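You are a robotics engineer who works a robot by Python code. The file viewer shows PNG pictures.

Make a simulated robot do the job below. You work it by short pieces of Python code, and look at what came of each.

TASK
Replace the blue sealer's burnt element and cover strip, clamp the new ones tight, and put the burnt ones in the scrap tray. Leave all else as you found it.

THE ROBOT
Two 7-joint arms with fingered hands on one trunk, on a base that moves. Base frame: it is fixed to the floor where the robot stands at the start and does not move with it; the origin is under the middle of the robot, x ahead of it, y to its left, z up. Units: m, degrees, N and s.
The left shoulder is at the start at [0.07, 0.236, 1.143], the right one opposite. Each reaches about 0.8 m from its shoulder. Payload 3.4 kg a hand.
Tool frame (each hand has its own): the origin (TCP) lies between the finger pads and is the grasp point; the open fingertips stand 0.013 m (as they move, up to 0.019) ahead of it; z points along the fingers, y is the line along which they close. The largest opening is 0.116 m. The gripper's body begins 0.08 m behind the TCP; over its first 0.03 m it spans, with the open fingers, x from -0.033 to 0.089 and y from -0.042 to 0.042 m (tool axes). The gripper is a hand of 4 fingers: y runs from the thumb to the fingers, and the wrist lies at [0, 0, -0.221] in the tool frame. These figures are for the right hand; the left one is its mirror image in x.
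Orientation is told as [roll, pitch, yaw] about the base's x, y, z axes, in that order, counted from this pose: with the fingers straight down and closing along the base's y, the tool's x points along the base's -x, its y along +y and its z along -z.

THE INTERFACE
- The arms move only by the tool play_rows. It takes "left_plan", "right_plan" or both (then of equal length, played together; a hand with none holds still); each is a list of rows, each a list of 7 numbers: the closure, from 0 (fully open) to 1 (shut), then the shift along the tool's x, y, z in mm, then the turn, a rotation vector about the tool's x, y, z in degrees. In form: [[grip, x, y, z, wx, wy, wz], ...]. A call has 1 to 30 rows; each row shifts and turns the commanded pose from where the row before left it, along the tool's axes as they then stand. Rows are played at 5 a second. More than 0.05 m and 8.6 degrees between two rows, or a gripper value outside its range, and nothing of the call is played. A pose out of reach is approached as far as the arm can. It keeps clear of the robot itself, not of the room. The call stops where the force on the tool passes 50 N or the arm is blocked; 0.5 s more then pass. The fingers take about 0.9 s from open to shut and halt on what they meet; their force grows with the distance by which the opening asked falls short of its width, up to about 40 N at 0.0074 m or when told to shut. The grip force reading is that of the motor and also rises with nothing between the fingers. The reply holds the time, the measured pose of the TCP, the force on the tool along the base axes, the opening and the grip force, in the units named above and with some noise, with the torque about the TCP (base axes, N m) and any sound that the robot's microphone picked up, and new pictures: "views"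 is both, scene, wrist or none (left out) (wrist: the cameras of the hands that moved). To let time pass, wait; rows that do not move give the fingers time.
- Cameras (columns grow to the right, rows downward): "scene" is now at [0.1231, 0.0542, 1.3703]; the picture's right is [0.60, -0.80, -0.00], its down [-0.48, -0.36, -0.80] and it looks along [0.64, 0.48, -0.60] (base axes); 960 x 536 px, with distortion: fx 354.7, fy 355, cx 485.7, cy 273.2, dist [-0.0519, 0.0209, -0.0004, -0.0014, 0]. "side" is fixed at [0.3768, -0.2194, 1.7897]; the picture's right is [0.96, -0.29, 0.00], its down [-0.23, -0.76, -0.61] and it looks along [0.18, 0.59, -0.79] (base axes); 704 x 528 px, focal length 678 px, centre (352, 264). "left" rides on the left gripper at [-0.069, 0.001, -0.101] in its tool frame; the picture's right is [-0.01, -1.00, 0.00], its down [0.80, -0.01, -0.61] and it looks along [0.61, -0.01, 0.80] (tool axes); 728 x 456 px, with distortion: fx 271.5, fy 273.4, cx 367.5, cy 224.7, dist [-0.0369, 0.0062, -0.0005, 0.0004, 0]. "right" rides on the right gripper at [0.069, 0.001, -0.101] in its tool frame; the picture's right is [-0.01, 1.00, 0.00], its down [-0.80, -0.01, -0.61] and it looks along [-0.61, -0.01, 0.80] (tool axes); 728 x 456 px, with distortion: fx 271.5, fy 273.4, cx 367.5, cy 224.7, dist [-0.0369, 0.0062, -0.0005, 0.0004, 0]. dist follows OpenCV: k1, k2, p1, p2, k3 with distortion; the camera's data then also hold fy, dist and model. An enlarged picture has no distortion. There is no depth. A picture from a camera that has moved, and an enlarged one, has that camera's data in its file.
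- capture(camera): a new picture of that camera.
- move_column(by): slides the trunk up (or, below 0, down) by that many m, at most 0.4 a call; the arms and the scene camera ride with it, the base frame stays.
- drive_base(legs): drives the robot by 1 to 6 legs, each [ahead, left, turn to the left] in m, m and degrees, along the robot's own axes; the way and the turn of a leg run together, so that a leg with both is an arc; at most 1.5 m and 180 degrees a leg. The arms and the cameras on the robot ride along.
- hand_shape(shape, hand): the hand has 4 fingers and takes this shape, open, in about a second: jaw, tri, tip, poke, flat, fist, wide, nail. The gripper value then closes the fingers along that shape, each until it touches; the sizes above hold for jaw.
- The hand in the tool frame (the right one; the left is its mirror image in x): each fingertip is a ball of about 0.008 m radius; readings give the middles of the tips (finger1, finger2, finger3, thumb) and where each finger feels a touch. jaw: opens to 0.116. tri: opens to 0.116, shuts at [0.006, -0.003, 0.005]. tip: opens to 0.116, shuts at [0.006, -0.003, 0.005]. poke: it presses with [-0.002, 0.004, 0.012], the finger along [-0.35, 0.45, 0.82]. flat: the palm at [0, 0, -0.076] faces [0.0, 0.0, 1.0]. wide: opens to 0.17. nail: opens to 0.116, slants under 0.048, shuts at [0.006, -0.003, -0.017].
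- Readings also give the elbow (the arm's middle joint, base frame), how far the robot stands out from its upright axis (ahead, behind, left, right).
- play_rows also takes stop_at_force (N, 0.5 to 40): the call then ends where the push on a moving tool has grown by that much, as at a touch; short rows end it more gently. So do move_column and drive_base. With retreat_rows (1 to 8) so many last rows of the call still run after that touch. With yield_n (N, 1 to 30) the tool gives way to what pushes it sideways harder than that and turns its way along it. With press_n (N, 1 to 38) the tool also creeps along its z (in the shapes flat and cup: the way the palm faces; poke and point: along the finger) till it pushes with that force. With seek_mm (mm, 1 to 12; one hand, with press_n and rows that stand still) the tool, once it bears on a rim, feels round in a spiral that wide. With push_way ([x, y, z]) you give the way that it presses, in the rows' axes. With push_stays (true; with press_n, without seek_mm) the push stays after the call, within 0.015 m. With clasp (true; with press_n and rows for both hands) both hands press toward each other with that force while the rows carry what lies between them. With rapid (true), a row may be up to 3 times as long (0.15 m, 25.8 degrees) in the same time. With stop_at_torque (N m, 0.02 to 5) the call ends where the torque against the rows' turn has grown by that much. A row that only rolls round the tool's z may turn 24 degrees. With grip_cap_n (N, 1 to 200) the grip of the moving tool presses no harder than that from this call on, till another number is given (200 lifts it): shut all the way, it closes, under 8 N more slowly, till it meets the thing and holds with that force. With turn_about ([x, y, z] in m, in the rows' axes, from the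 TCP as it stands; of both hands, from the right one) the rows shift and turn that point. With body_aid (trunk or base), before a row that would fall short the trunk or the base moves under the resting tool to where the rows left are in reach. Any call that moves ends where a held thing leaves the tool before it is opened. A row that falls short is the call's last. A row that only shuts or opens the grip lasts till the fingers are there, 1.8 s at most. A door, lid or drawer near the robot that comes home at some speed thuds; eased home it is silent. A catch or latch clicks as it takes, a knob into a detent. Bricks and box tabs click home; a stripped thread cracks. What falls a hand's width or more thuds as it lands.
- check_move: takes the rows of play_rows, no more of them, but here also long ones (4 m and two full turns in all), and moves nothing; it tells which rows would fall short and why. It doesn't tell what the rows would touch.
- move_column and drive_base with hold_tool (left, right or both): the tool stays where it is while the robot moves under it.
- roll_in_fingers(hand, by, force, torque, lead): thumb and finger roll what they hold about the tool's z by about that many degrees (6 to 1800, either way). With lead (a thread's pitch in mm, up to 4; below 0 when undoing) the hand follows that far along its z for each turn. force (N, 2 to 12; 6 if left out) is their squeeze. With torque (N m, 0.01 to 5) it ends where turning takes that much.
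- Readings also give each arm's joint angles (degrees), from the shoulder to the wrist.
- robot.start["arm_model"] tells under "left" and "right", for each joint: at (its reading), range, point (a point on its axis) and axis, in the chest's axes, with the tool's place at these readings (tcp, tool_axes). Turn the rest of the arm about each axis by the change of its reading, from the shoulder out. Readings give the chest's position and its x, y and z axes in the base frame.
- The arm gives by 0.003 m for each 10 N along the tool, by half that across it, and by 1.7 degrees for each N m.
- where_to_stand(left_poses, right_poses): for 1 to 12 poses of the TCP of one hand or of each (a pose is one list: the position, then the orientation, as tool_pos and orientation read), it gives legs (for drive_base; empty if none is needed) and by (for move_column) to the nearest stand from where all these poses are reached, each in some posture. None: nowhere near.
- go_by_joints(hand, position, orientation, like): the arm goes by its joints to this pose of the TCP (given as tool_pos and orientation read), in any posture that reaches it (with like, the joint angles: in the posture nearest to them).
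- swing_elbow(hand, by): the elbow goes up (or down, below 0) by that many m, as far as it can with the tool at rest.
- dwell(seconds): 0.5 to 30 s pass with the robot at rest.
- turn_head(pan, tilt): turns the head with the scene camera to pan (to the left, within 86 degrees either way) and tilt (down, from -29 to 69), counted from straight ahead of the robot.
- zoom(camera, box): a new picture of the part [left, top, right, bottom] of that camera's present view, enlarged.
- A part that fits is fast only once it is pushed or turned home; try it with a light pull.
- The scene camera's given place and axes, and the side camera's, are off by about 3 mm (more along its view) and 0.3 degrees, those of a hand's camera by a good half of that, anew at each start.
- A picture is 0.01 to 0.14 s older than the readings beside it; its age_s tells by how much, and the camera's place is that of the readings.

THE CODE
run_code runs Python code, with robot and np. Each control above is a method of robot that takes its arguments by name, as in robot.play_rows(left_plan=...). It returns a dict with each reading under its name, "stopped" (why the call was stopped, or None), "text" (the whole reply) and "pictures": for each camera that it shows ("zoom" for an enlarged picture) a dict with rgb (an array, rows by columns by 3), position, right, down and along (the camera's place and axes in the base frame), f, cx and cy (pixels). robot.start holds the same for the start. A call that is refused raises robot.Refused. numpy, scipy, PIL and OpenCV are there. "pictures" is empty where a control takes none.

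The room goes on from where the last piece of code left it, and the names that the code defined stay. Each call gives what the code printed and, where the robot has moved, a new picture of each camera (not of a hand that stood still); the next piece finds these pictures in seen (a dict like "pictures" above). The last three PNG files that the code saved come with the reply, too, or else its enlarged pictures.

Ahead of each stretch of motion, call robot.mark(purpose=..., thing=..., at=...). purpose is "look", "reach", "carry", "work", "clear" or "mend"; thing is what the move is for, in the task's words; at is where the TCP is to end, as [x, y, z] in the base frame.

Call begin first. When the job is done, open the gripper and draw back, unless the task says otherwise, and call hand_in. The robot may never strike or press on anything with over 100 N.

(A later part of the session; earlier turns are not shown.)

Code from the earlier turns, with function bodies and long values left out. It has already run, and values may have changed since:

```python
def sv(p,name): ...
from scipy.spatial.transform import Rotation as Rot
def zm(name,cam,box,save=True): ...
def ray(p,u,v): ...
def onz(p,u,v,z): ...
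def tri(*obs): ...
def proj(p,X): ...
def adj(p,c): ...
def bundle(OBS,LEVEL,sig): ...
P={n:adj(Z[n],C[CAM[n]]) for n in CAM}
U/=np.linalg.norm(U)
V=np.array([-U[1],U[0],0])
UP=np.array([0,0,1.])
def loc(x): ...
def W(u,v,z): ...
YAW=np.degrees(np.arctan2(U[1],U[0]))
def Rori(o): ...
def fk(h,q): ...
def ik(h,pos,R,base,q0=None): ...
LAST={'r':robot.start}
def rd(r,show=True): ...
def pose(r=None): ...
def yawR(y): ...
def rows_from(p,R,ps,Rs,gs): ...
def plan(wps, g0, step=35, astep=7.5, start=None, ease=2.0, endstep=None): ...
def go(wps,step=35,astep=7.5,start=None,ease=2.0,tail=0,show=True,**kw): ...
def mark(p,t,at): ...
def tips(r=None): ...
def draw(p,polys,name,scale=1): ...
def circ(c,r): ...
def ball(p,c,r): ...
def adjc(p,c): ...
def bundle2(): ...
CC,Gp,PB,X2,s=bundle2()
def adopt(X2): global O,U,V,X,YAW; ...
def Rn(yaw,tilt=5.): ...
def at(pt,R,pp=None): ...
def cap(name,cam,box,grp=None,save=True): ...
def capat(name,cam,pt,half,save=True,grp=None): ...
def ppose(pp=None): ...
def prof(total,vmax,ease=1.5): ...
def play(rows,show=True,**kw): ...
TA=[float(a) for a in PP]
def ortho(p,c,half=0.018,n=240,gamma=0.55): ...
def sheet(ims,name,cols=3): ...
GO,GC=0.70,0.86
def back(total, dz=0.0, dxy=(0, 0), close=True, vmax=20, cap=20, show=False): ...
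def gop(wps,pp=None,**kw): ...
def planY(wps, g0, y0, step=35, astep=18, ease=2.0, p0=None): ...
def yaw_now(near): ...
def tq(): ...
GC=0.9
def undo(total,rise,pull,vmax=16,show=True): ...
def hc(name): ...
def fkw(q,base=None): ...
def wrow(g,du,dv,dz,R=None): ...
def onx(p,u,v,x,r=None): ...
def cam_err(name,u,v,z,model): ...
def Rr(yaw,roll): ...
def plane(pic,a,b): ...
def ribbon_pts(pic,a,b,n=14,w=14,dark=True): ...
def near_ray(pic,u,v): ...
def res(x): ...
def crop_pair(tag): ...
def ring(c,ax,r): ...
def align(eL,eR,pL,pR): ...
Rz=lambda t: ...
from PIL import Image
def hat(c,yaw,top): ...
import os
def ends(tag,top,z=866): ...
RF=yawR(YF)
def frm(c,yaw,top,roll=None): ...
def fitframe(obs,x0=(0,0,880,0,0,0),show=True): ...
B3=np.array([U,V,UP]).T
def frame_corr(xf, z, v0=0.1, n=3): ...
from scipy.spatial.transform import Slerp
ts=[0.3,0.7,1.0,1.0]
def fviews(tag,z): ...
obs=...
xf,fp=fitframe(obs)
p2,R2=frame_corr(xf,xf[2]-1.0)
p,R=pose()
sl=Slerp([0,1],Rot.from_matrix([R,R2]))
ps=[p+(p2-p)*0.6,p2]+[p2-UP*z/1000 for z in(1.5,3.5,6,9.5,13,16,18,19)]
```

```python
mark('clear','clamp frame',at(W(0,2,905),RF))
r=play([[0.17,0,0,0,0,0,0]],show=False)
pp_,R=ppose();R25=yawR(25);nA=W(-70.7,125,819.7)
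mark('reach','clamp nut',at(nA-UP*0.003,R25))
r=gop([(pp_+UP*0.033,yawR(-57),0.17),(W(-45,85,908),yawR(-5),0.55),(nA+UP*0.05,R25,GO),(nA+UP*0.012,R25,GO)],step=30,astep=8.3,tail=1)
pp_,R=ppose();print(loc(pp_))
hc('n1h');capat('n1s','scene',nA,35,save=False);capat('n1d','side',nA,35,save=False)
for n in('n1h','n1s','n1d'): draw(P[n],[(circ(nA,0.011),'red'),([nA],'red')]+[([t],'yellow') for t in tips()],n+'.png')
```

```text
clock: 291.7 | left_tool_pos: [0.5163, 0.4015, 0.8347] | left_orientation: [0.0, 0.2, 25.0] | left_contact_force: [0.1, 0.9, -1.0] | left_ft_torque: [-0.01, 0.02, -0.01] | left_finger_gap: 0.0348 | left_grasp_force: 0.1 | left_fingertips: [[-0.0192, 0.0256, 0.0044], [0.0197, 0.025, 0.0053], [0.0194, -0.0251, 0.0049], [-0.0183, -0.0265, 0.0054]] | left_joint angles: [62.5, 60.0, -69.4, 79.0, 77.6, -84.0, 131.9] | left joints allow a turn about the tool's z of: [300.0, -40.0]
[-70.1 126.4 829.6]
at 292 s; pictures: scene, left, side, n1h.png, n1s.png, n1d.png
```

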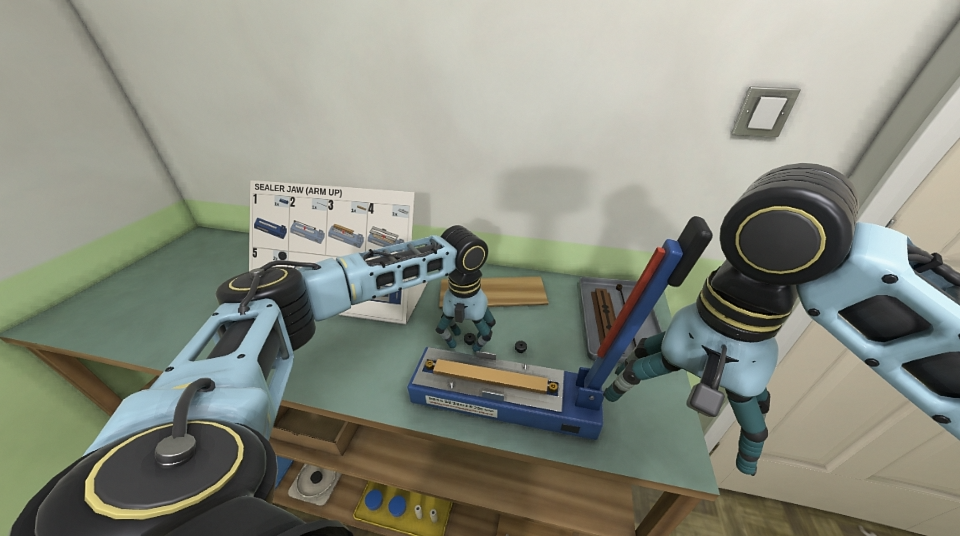

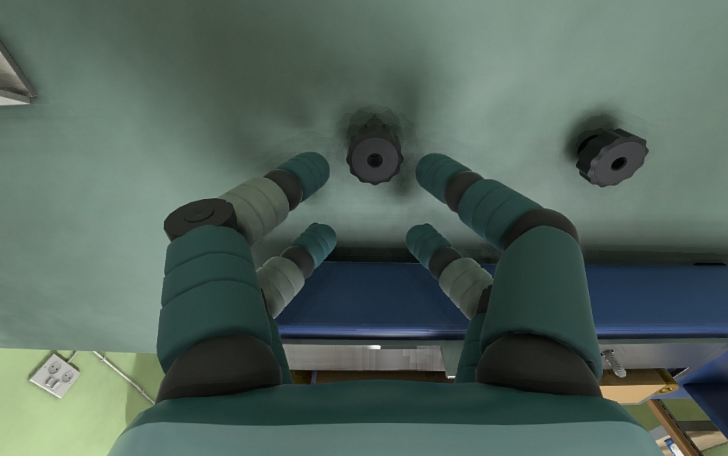

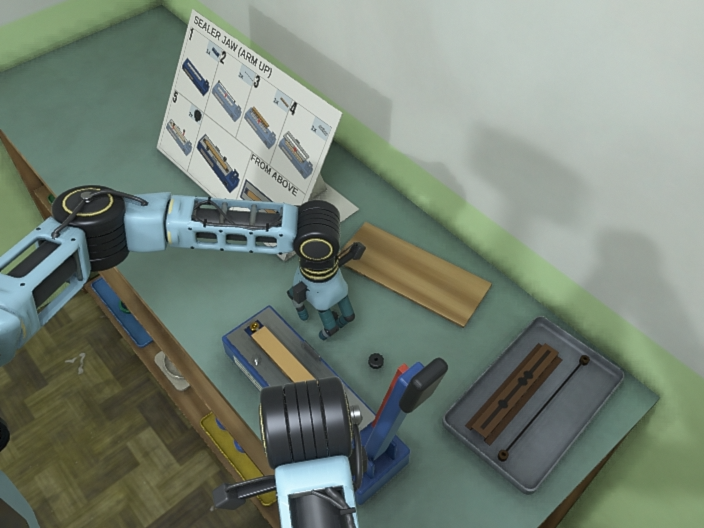

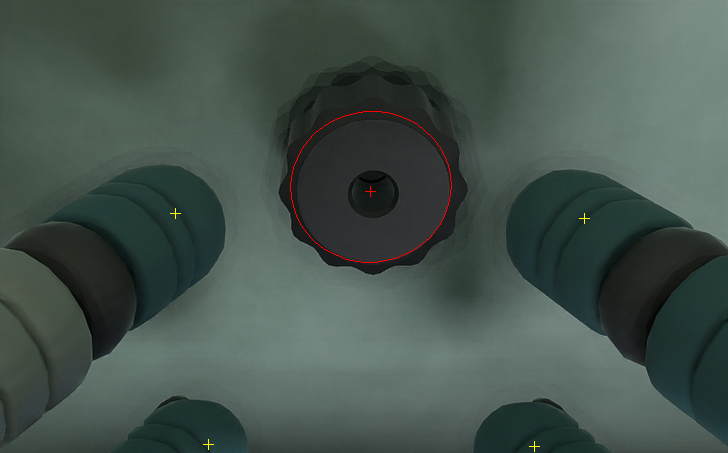

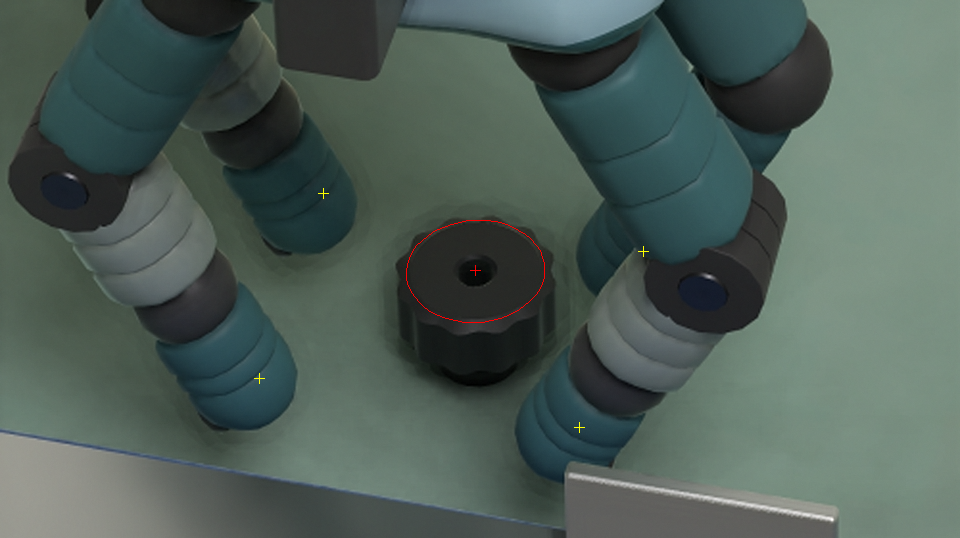

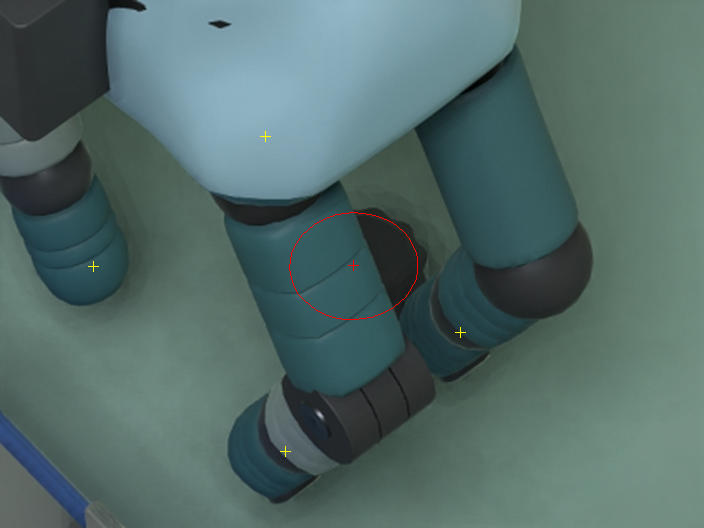

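```python
nA=onz(P['n1h'],373.5,193.5,0.8197);print(loc(nA),loc(onz(P['n1s'],477,270,0.8197)))
pp_,R=ppose();d=(nA-UP*0.004-pp_)@B3*1000;print(d)
r=play([wrow(GO,d[0]*0.6,d[1]*0.6,d[2]*0.35),wrow(GO,d[0]*0.4,d[1]*0.4,d[2]*0.45),wrow(GO,0,0,d[2]*0.2),[GC,0,0,0,0,0,0]],grip_cap_n=16)
pg,Rg=ppose();print(loc(pg),(nA-pg)@Rg*1000)
hc('n2h');draw(P['n2h'],[(circ(nA,0.011),'red'),([nA],'red')]+[([t],'yellow') for t in tips()],'n2h.png')
```

```text
[-70.3 124.7 819.7] [-70.5 125.2 819.7]
[ -0.2679  -1.7548 -13.9337]
clock: 293.9 | left_tool_pos: [0.5129, 0.4018, 0.8193] | left_orientation: [0.0, 0.1, 25.0] | left_contact_force: [0.2, 0.7, -0.7] | left_ft_torque: [0.01, 0.05, 0.0] | left_finger_gap: 0.0181 | left_grasp_force: 16.0 | left_fingertips: [[-0.0193, 0.0179, 0.0041], [0.0188, 0.005, 0.0002], [0.0184, -0.0053, -0.0004], [-0.0175, -0.0182, 0.0038]] | left_touch: [[-0.0175, 0.0125, 0.0039], -, -, [-0.0192, -0.0116, 0.0039]] | left_joint angles: [61.0, 59.6, -69.7, 78.3, 77.0, -82.1, 131.7] | left joints allow a turn about the tool's z of: [300.0, -40.0]
[-71.7 123.4 814.3] [-1.1844 -1.4228 -5.4352]
at 294 s; pictures: scene, left, side, n2h.png
```

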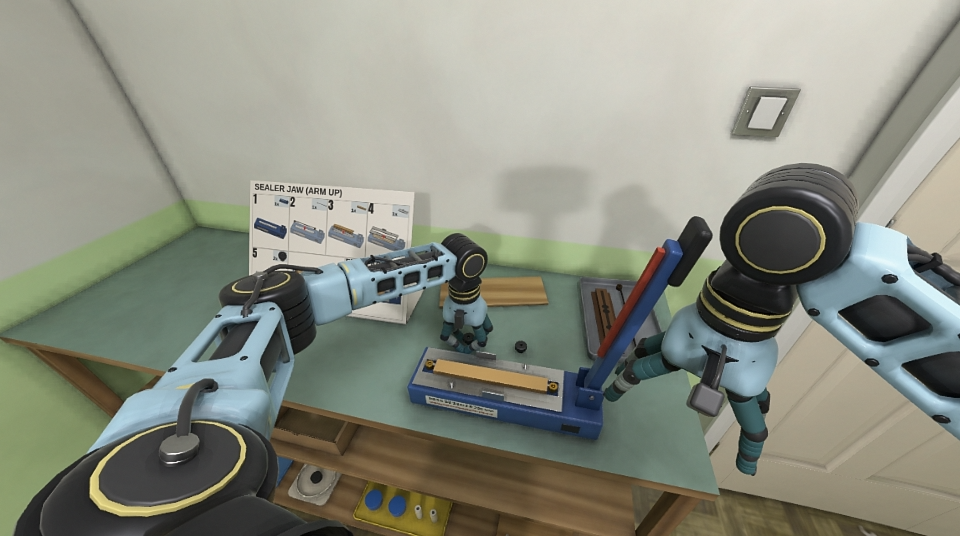

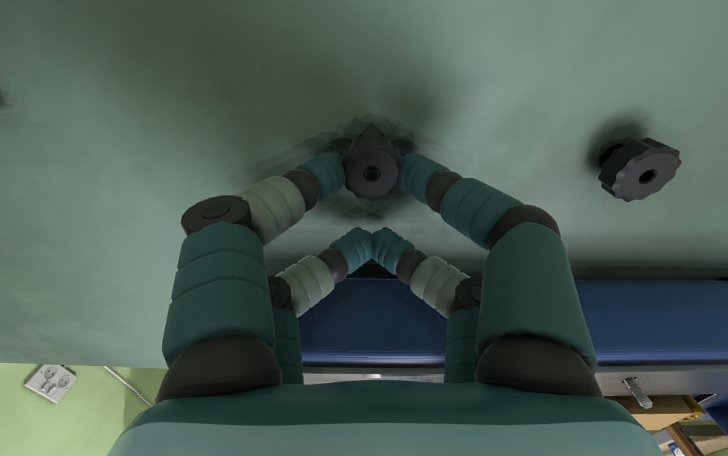

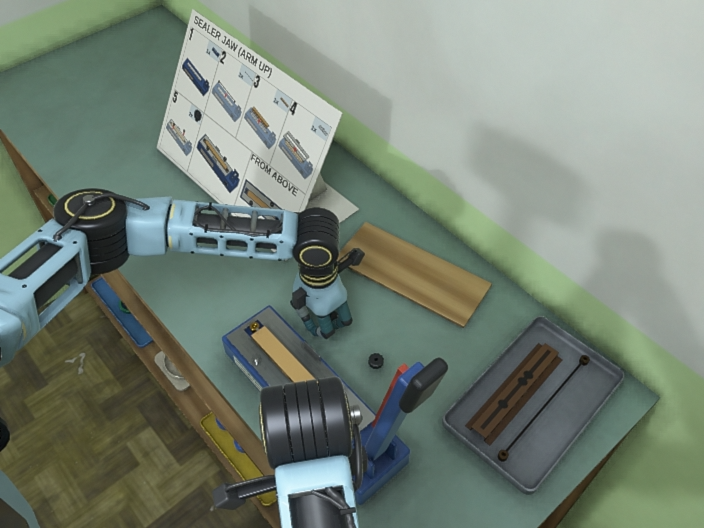

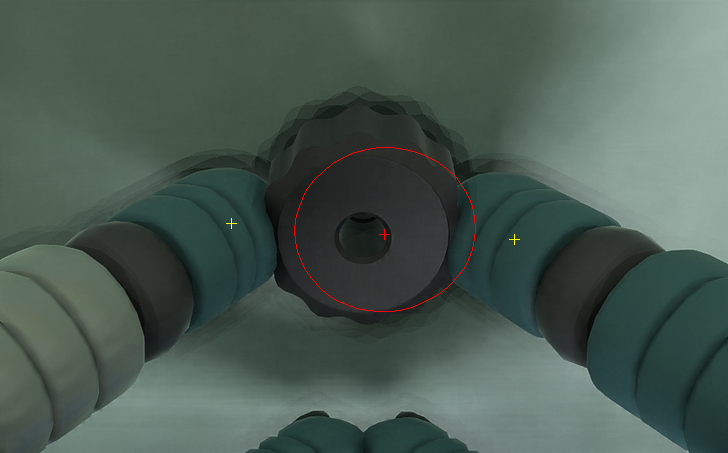

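```python
ims=[]
for nm,cam,pt,half in(('sAs','scene',W(-60,-34,870),20),('sBs','scene',W(60,34,870),20),('sAd','side',W(-60,-34,870),16),('sBr','right',W(60,34,870),30)):
    q=capat(nm,cam,pt,half,save=False);h,w=q['rgb'].shape[:2];u,v=proj(q,pt);x0=int(np.clip(u-200,0,w-400));y0=int(np.clip(v-200,0,h-400))
    q=dict(q);q['rgb']=q['rgb'][y0:y0+400,x0:x0+400].copy();q['cx']-=x0;q['cy']-=y0;P[nm]=q
    draw(q,[(circ(W(-60.1,-34,872),0.0025),'red'),(circ(W(60.2,34.2,872),0.0025),'red')],'t.png');ims.append(np.array(Image.open('t.png')))
os.remove('t.png');sheet(ims,'studs.png',2)
```

```text
at 294 s; pictures: studs.png
```

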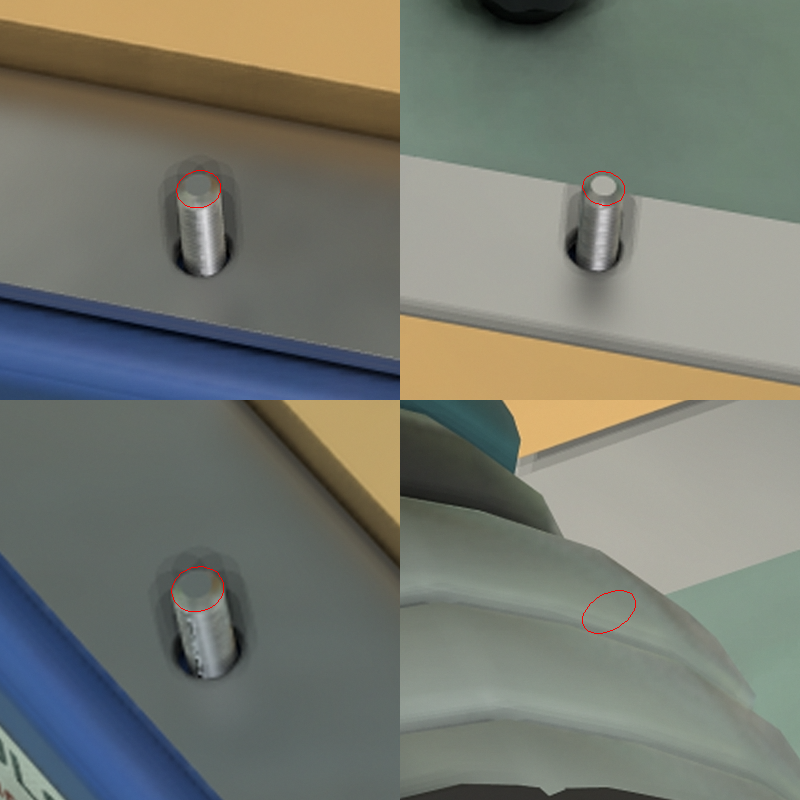

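```python
SA=W(-60.1,-34,872.3);SB=W(60.15,34.2,872.3)
mark('carry','clamp nut',at(SA+UP*0.007,R25))
r=gop([(pg+UP*0.088,R25,GC),(SA+UP*0.034,R25,GC),(SA+UP*0.019,R25,GC)],step=28,tail=1)
pp_,R=ppose();print(loc(pp_))
def nutm(top,ax=UP):
    e1=np.cross(V,ax);e1/=np.linalg.norm(e1);e2=np.cross(ax,e1)
    c=lambda d,r:[top-ax*d/1000+r/1000*(np.cos(a)*e1+np.sin(a)*e2) for a in np.linspace(0,2*np.pi,49)]
    return [(c(0,10.5),'red'),(c(0,3.3),'red'),(c(20.2,7),'cyan')]
def nviews(tag,S,top,cams=('h','s','d')):
    if 'h' in cams: hc(tag+'h')
    capat(tag+'s','scene',S+UP*0.01,30,save=False)
    if 'd' in cams: capat(tag+'d','side',S+UP*0.01,26,save=False)
    for n in cams: draw(P[tag+n],nutm(top)+[(circ(S-UP*0.0003,0.0025),'lime')],tag+n+'.png')
nviews('n3',SA,np.r_[SA[:2],pp_[2]+0.0054])
```

```text
clock: 296.7 | left_tool_pos: [0.3731, 0.3274, 0.9003] | left_orientation: [0.0, 0.1, 25.0] | left_contact_force: [-0.1, 0.1, -0.8] | left_ft_torque: [0.02, 0.03, 0.02] | left_finger_gap: 0.0181 | left_grasp_force: 16.2 | left_fingertips: [[-0.0193, 0.0179, 0.0041], [0.0188, 0.005, 0.0002], [0.0184, -0.0053, -0.0004], [-0.0175, -0.0182, 0.0038]] | left_touch: [[-0.0176, 0.0132, 0.0047], -, -, [-0.0187, -0.0112, 0.0036]] | left_joint angles: [60.2, 83.1, -66.8, 125.7, 83.4, -86.9, 156.8] | left joints allow a turn about the tool's z of: [320.0, -10.0]
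[-61.8 -34.6 895.3]
at 297 s; pictures: scene, left, side, n3h.png, n3s.png, n3d.png
```

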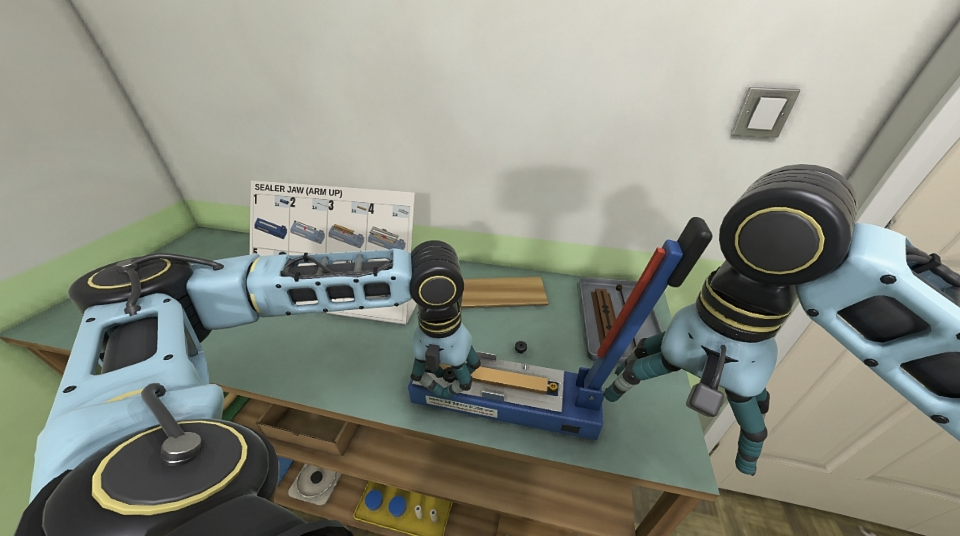

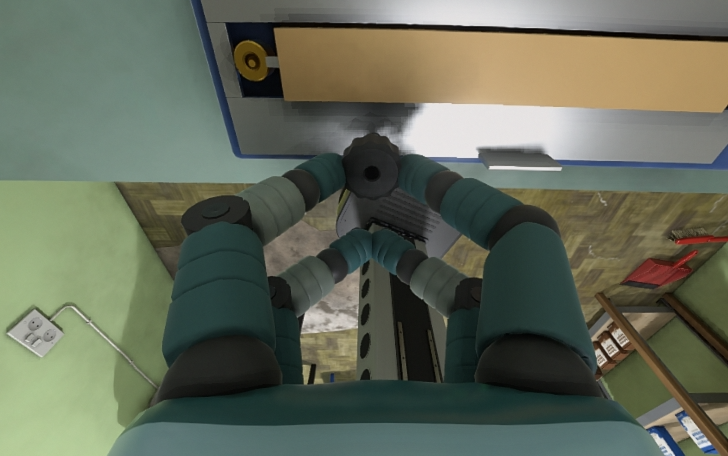

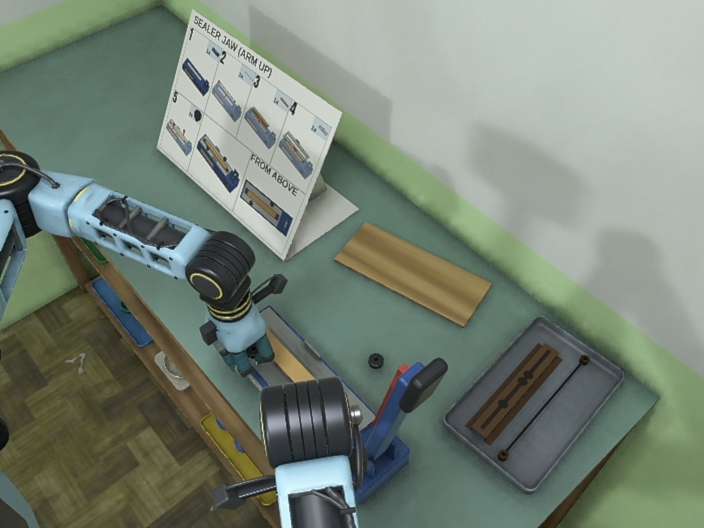

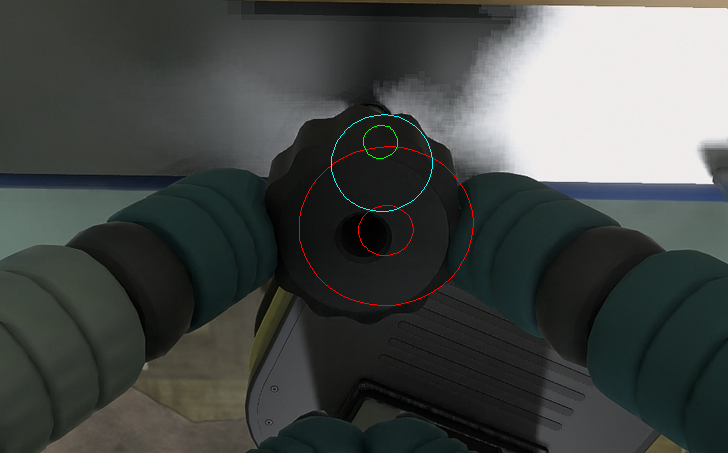

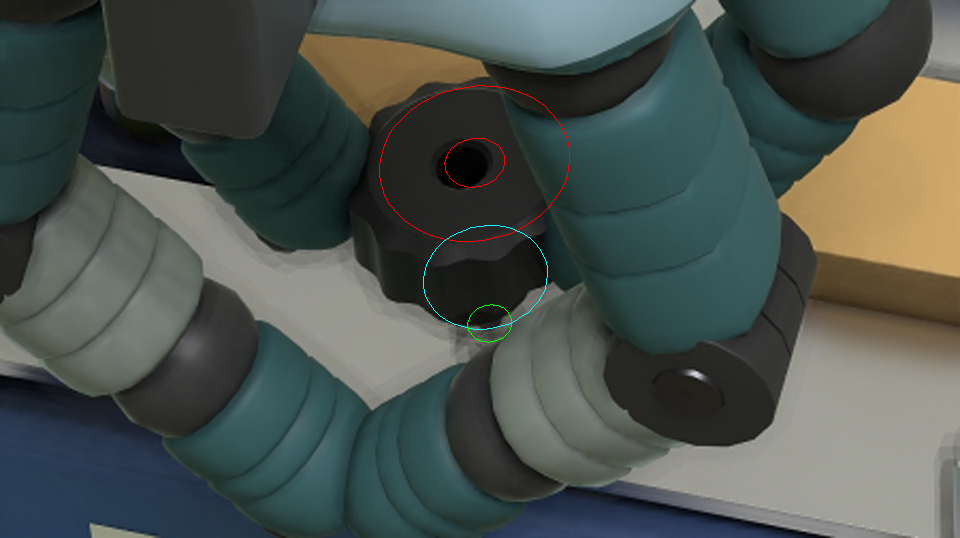

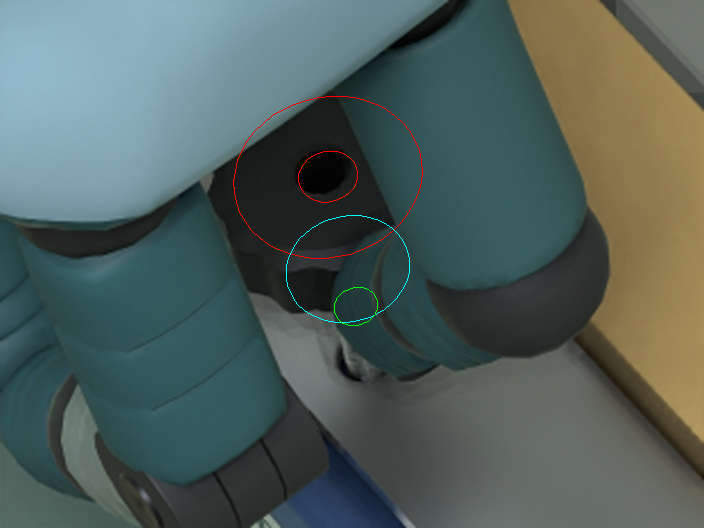

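```python
t1=tri((P['n3s'],464,164),(P['n3d'],323,171));print(loc(t1[0]),t1[1])
t2=tri((P['n3s'],464,164),(P['n3d'],323,171),(P['n3h'],363,236));print(loc(t2[0]),t2[1])
pl=adjc(seen['left'],CC['left']);print('post by hand cam',loc(onz(pl,252,61.5,0.8669)))
cap('n3p','left',[222,30,312,110]);print(loc(onz(P['n3h'],363,236,t1[0][2])))
```

```text
[-61.5 -33.7 899.8] [np.float64(0.1), np.float64(0.1)]
[-61.8 -34.2 900.4] [np.float64(0.5), np.float64(0.7), np.float64(1.2)]
post by hand cam [-114.5   -0.5  866.9]
[-62.8 -35.2 899.8]
at 297 s; pictures: n3p.png
```

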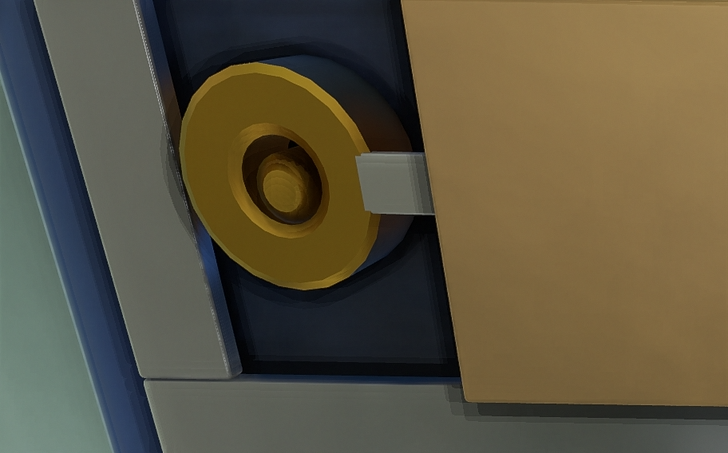

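```python
r=play([wrow(GC,1.4,-0.15,-2.5),wrow(GC,0,0,-3),wrow(GC,0,0,-2.5),wrow(GC,0,0,-2.5),wrow(GC,0,0,-2.5),wrow(GC,0,0,-2),wrow(GC,0,0,-1.5),wrow(GC,0,0,-1)],stop_at_force=3.5)
pp_,R=ppose();print(loc(pp_))
nviews('n4',SA,np.r_[SA[:2],0.8837])
```

```text
STOPPED stopped in row 8 (left hand): the force on the tool changed by as much as was asked; the commanded pose now lies on the row's line, as far along as the tool got
clock: 299.1 | left_tool_pos: [0.3745, 0.3258, 0.8822] | left_orientation: [0.1, 0.1, 25.0] | left_contact_force: [-0.6, 0.3, 0.5] | left_ft_torque: [0.03, 0.01, 0.0] | left_finger_gap: 0.0186 | left_grasp_force: 16.4 | left_fingertips: [[-0.0193, 0.0179, 0.0041], [0.0188, 0.005, 0.0002], [0.0184, -0.0053, -0.0004], [-0.0171, -0.0162, 0.0044]] | left_touch: [[-0.0181, 0.0128, 0.0043], -, -, [-0.0192, -0.0113, 0.0041]] | left_joint angles: [58.4, 82.2, -68.0, 125.0, 81.2, -84.8, 157.1] | left joints allow a turn about the tool's z of: [330.0, -10.0] | stopped in row 8 (left hand): the force on the tool changed by as much as was asked; the commanded pose now lies on the row's line, as far along as the tool got
[-59.7 -34.  877.2]
at 299 s; pictures: scene, left, side, n4h.png, n4s.png, n4d.png
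```

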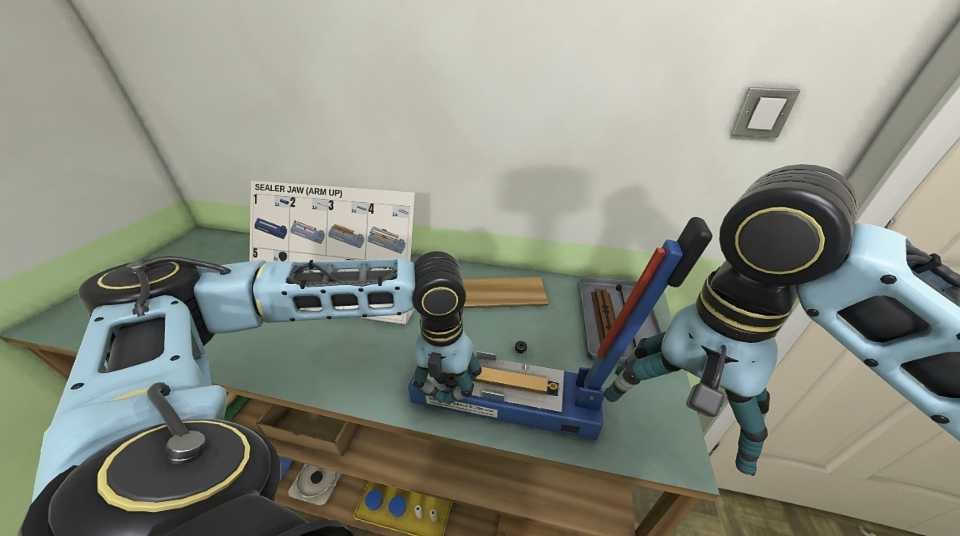

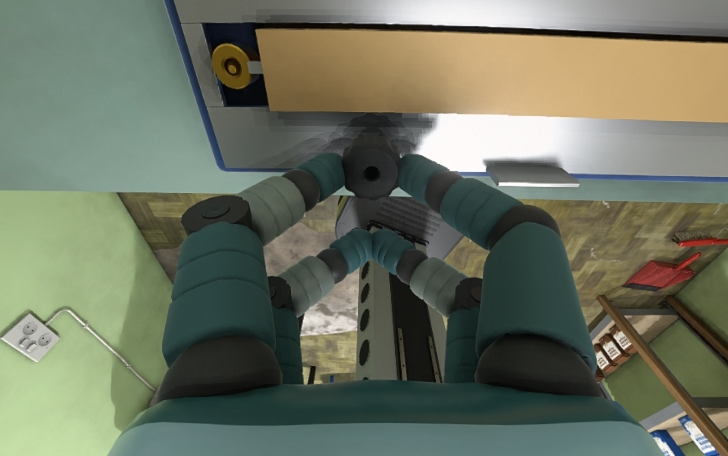

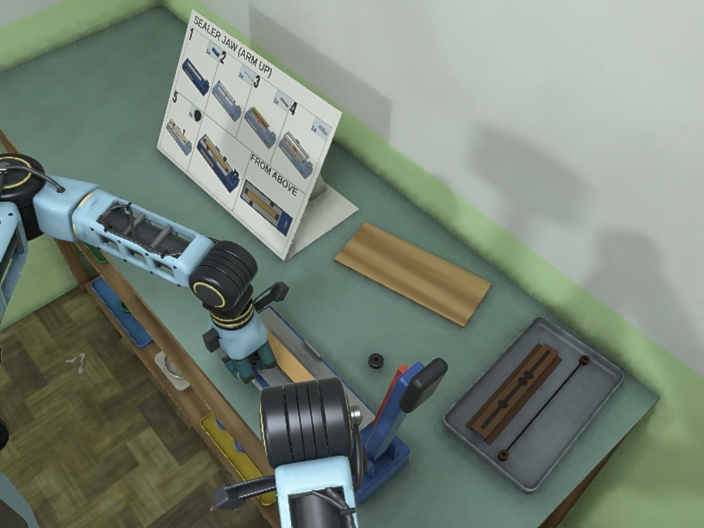

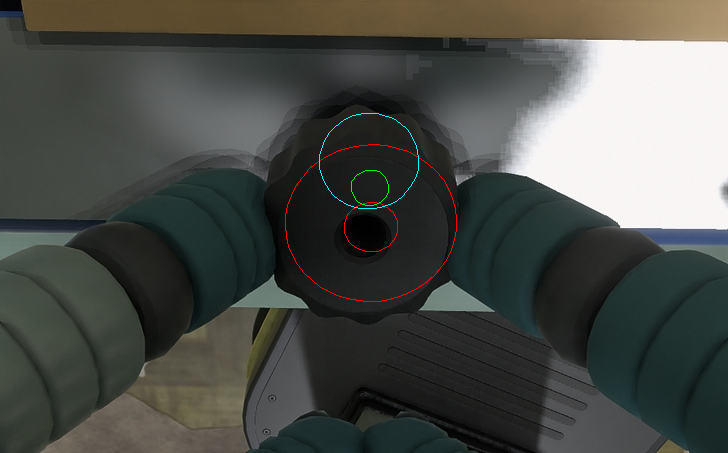

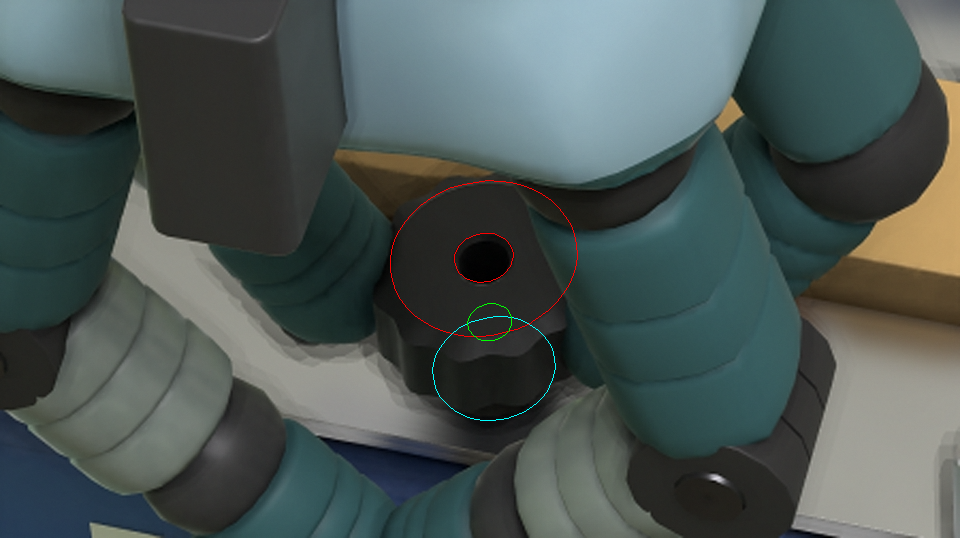

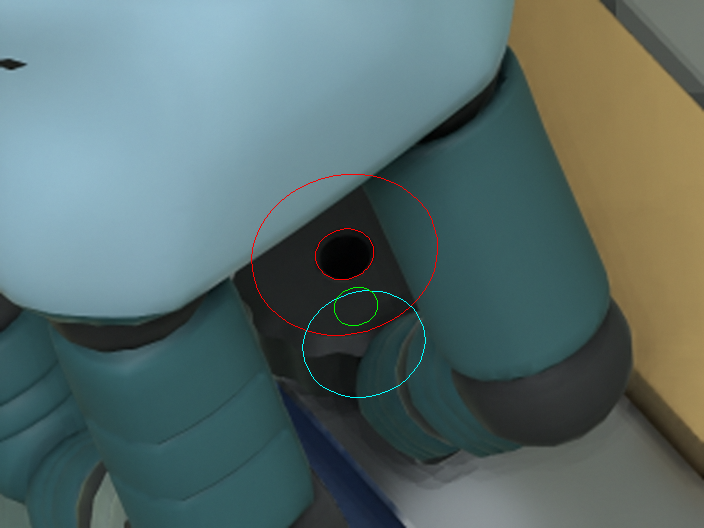

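```python
def screw(total,drop,vmax=18,show=True,**kw):
    a=prof(total,vmax,1.5);rows=[[GC,0,0,drop*x/total,0,0,x] for x in a]
    return play(rows,turn_about=TA,rapid=True,show=show,**kw)
def nuttop(tag,S,z=0.882):
    capat(tag+'s','scene',S+UP*0.01,26,save=False);hc(tag+'h')
    for n in 'sh': draw(P[tag+n],nutm(np.r_[S[:2],z]),tag+n+'.png')
print(TA)
mark('work','clamp nut',pose()[0])
r=screw(312,1.0,vmax=16)
print(loc(ppose()[0]));tq()
nviews('n5',SA,np.r_[SA[:2],0.8826])
```

```text
[-0.019, 0.0, 0.005]
clock: 303.9 | left_tool_pos: [0.3856, 0.3159, 0.8817] | left_orientation: [-0.3, -0.2, 73.1] | left_contact_force: [1.3, 2.4, 3.0] | left_ft_torque: [0.03, -0.03, 0.02] | left_finger_gap: 0.019 | left_grasp_force: 15.8 | left_fingertips: [[-0.0185, 0.0159, 0.0037], [0.0188, 0.005, 0.0002], [0.0184, -0.0053, -0.0004], [-0.0176, -0.0164, 0.0041]] | left_touch: [[-0.0194, 0.0104, 0.0042], -, -, [-0.0178, -0.0131, 0.0039]] | left_joint angles: [55.3, 78.3, -64.9, 123.1, 79.1, -85.9, -153.5] | left joints allow a turn about the tool's z of: [10.0, -320.0]
[-60.2 -34.4 876.8]
torque about nut 0.03
at 304 s; pictures: scene, left, side, n5h.png, n5s.png, n5d.png
```

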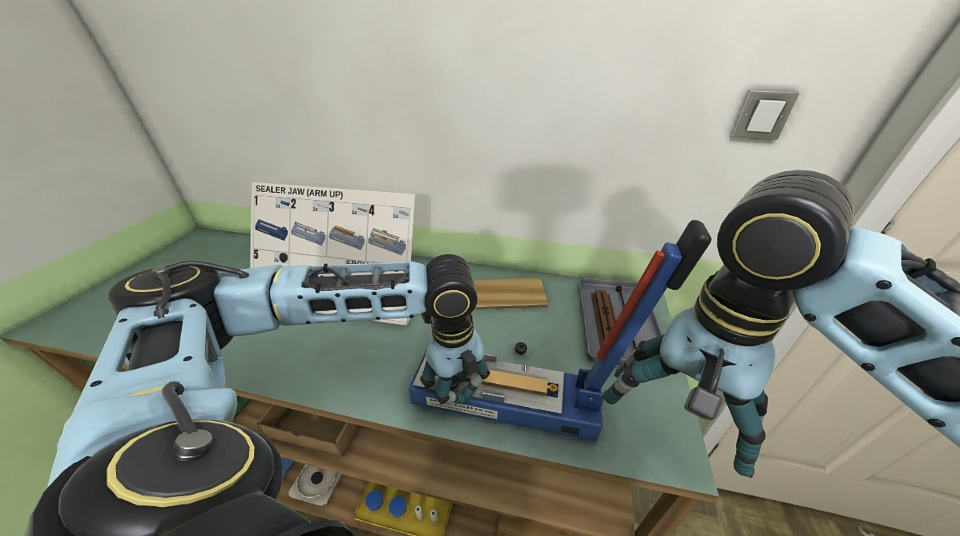

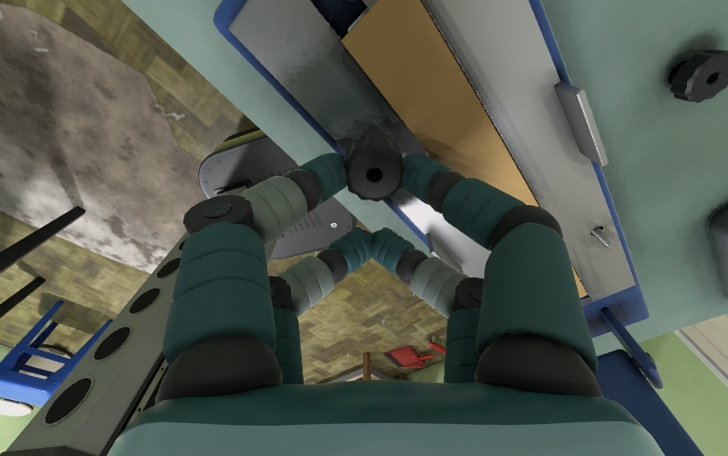

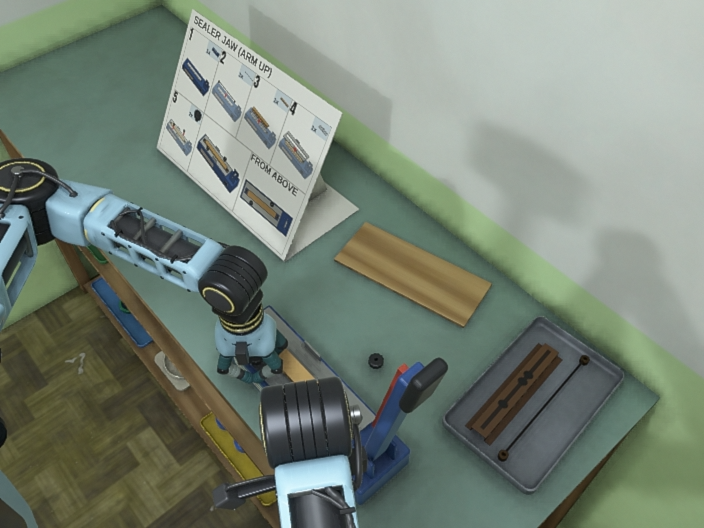

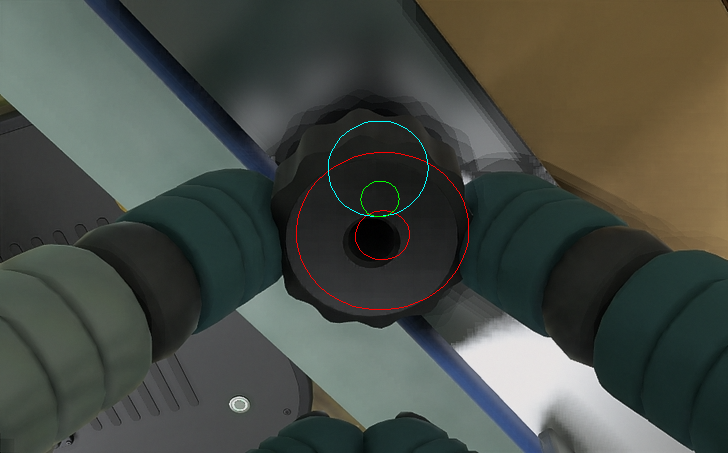

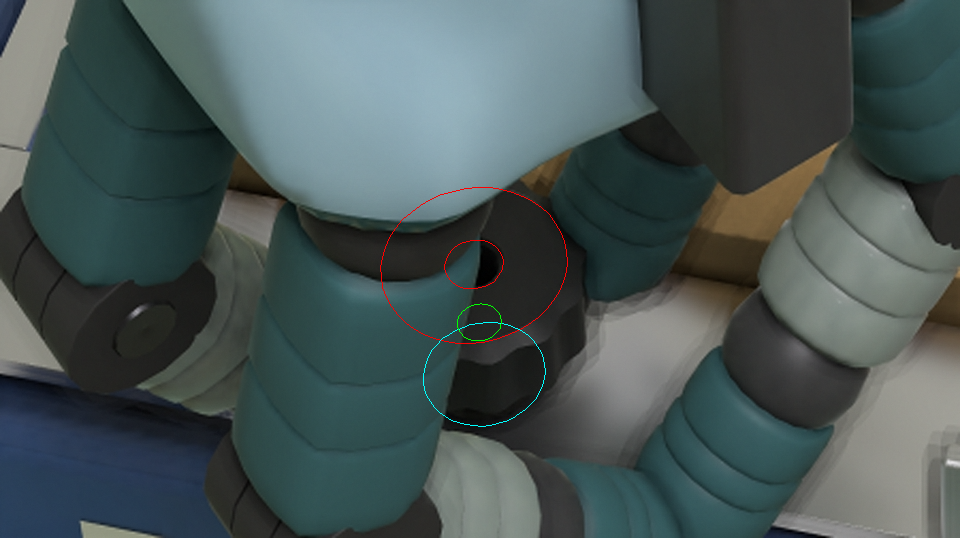

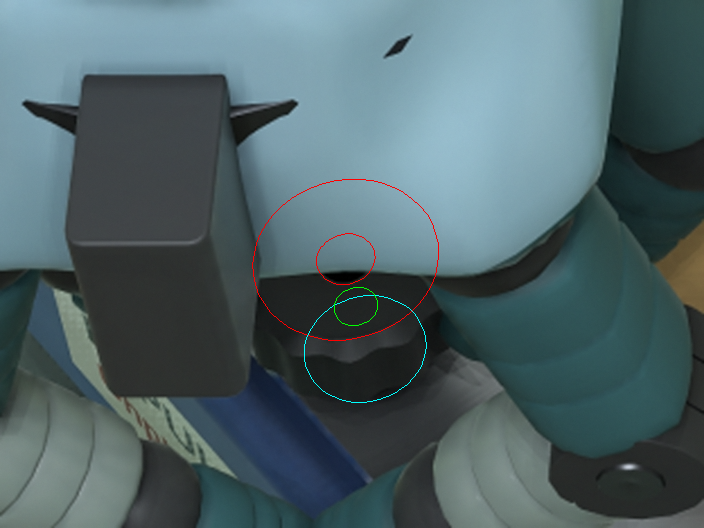

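```python
def back2(total,S,z,vmax=21,cap=20,close=True,off=(0,0)):
    # open, wind the wrist back by total, ending with the pinch point on the stud's axis at height z (mm); pinch again
    pp_,R=ppose();y0=LAST['r']['left_orientation'][2]
    y0=y0-360 if y0>40 else y0
    a=prof(total,vmax,1.5);tg=np.r_[S[:2],z/1000]+(U*off[0]+V*off[1])/1000
    ys=y0+np.cumsum(a);f=np.minimum(1,np.arange(1,len(a)+1)/2)
    rows=[[GO,0,0,0,0,0,0]]+rows_from(pp_,R,[pp_+(tg-pp_)*t for t in f],[yawR(y) for y in ys],[GO]*len(a))
    if close: rows+=[[GC,0,0,0,0,0,0]]
    return play(rows,turn_about=TA,rapid=True,grip_cap_n=cap)
r=back2(312,SA,879.2)
print(loc(ppose()[0]))
nviews('n6',SA,np.r_[SA[:2],0.8826])
```

```text
clock: 309.4 | left_tool_pos: [0.3729, 0.3251, 0.8833] | left_orientation: [0.3, 0.4, 24.9] | left_contact_force: [-0.4, -0.4, 1.4] | left_ft_torque: [0.0, 0.0, 0.01] | left_finger_gap: 0.0172 | left_grasp_force: 20.0 | left_fingertips: [[-0.0195, 0.017, 0.0037], [0.0193, 0.0052, 0.0009], [0.0189, -0.0054, 0.0006], [-0.0191, -0.0165, 0.0036]] | left_touch: [[-0.0196, 0.0124, 0.0036], -, -, [-0.0188, -0.0121, 0.0039]] | left_joint angles: [45.9, 80.9, -55.5, 124.6, 79.6, -86.4, 156.7] | left joints allow a turn about the tool's z of: [320.0, -10.0]
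[-59.7 -35.8 878.2]
at 309 s; pictures: scene, left, side, n6h.png, n6s.png, n6d.png
```

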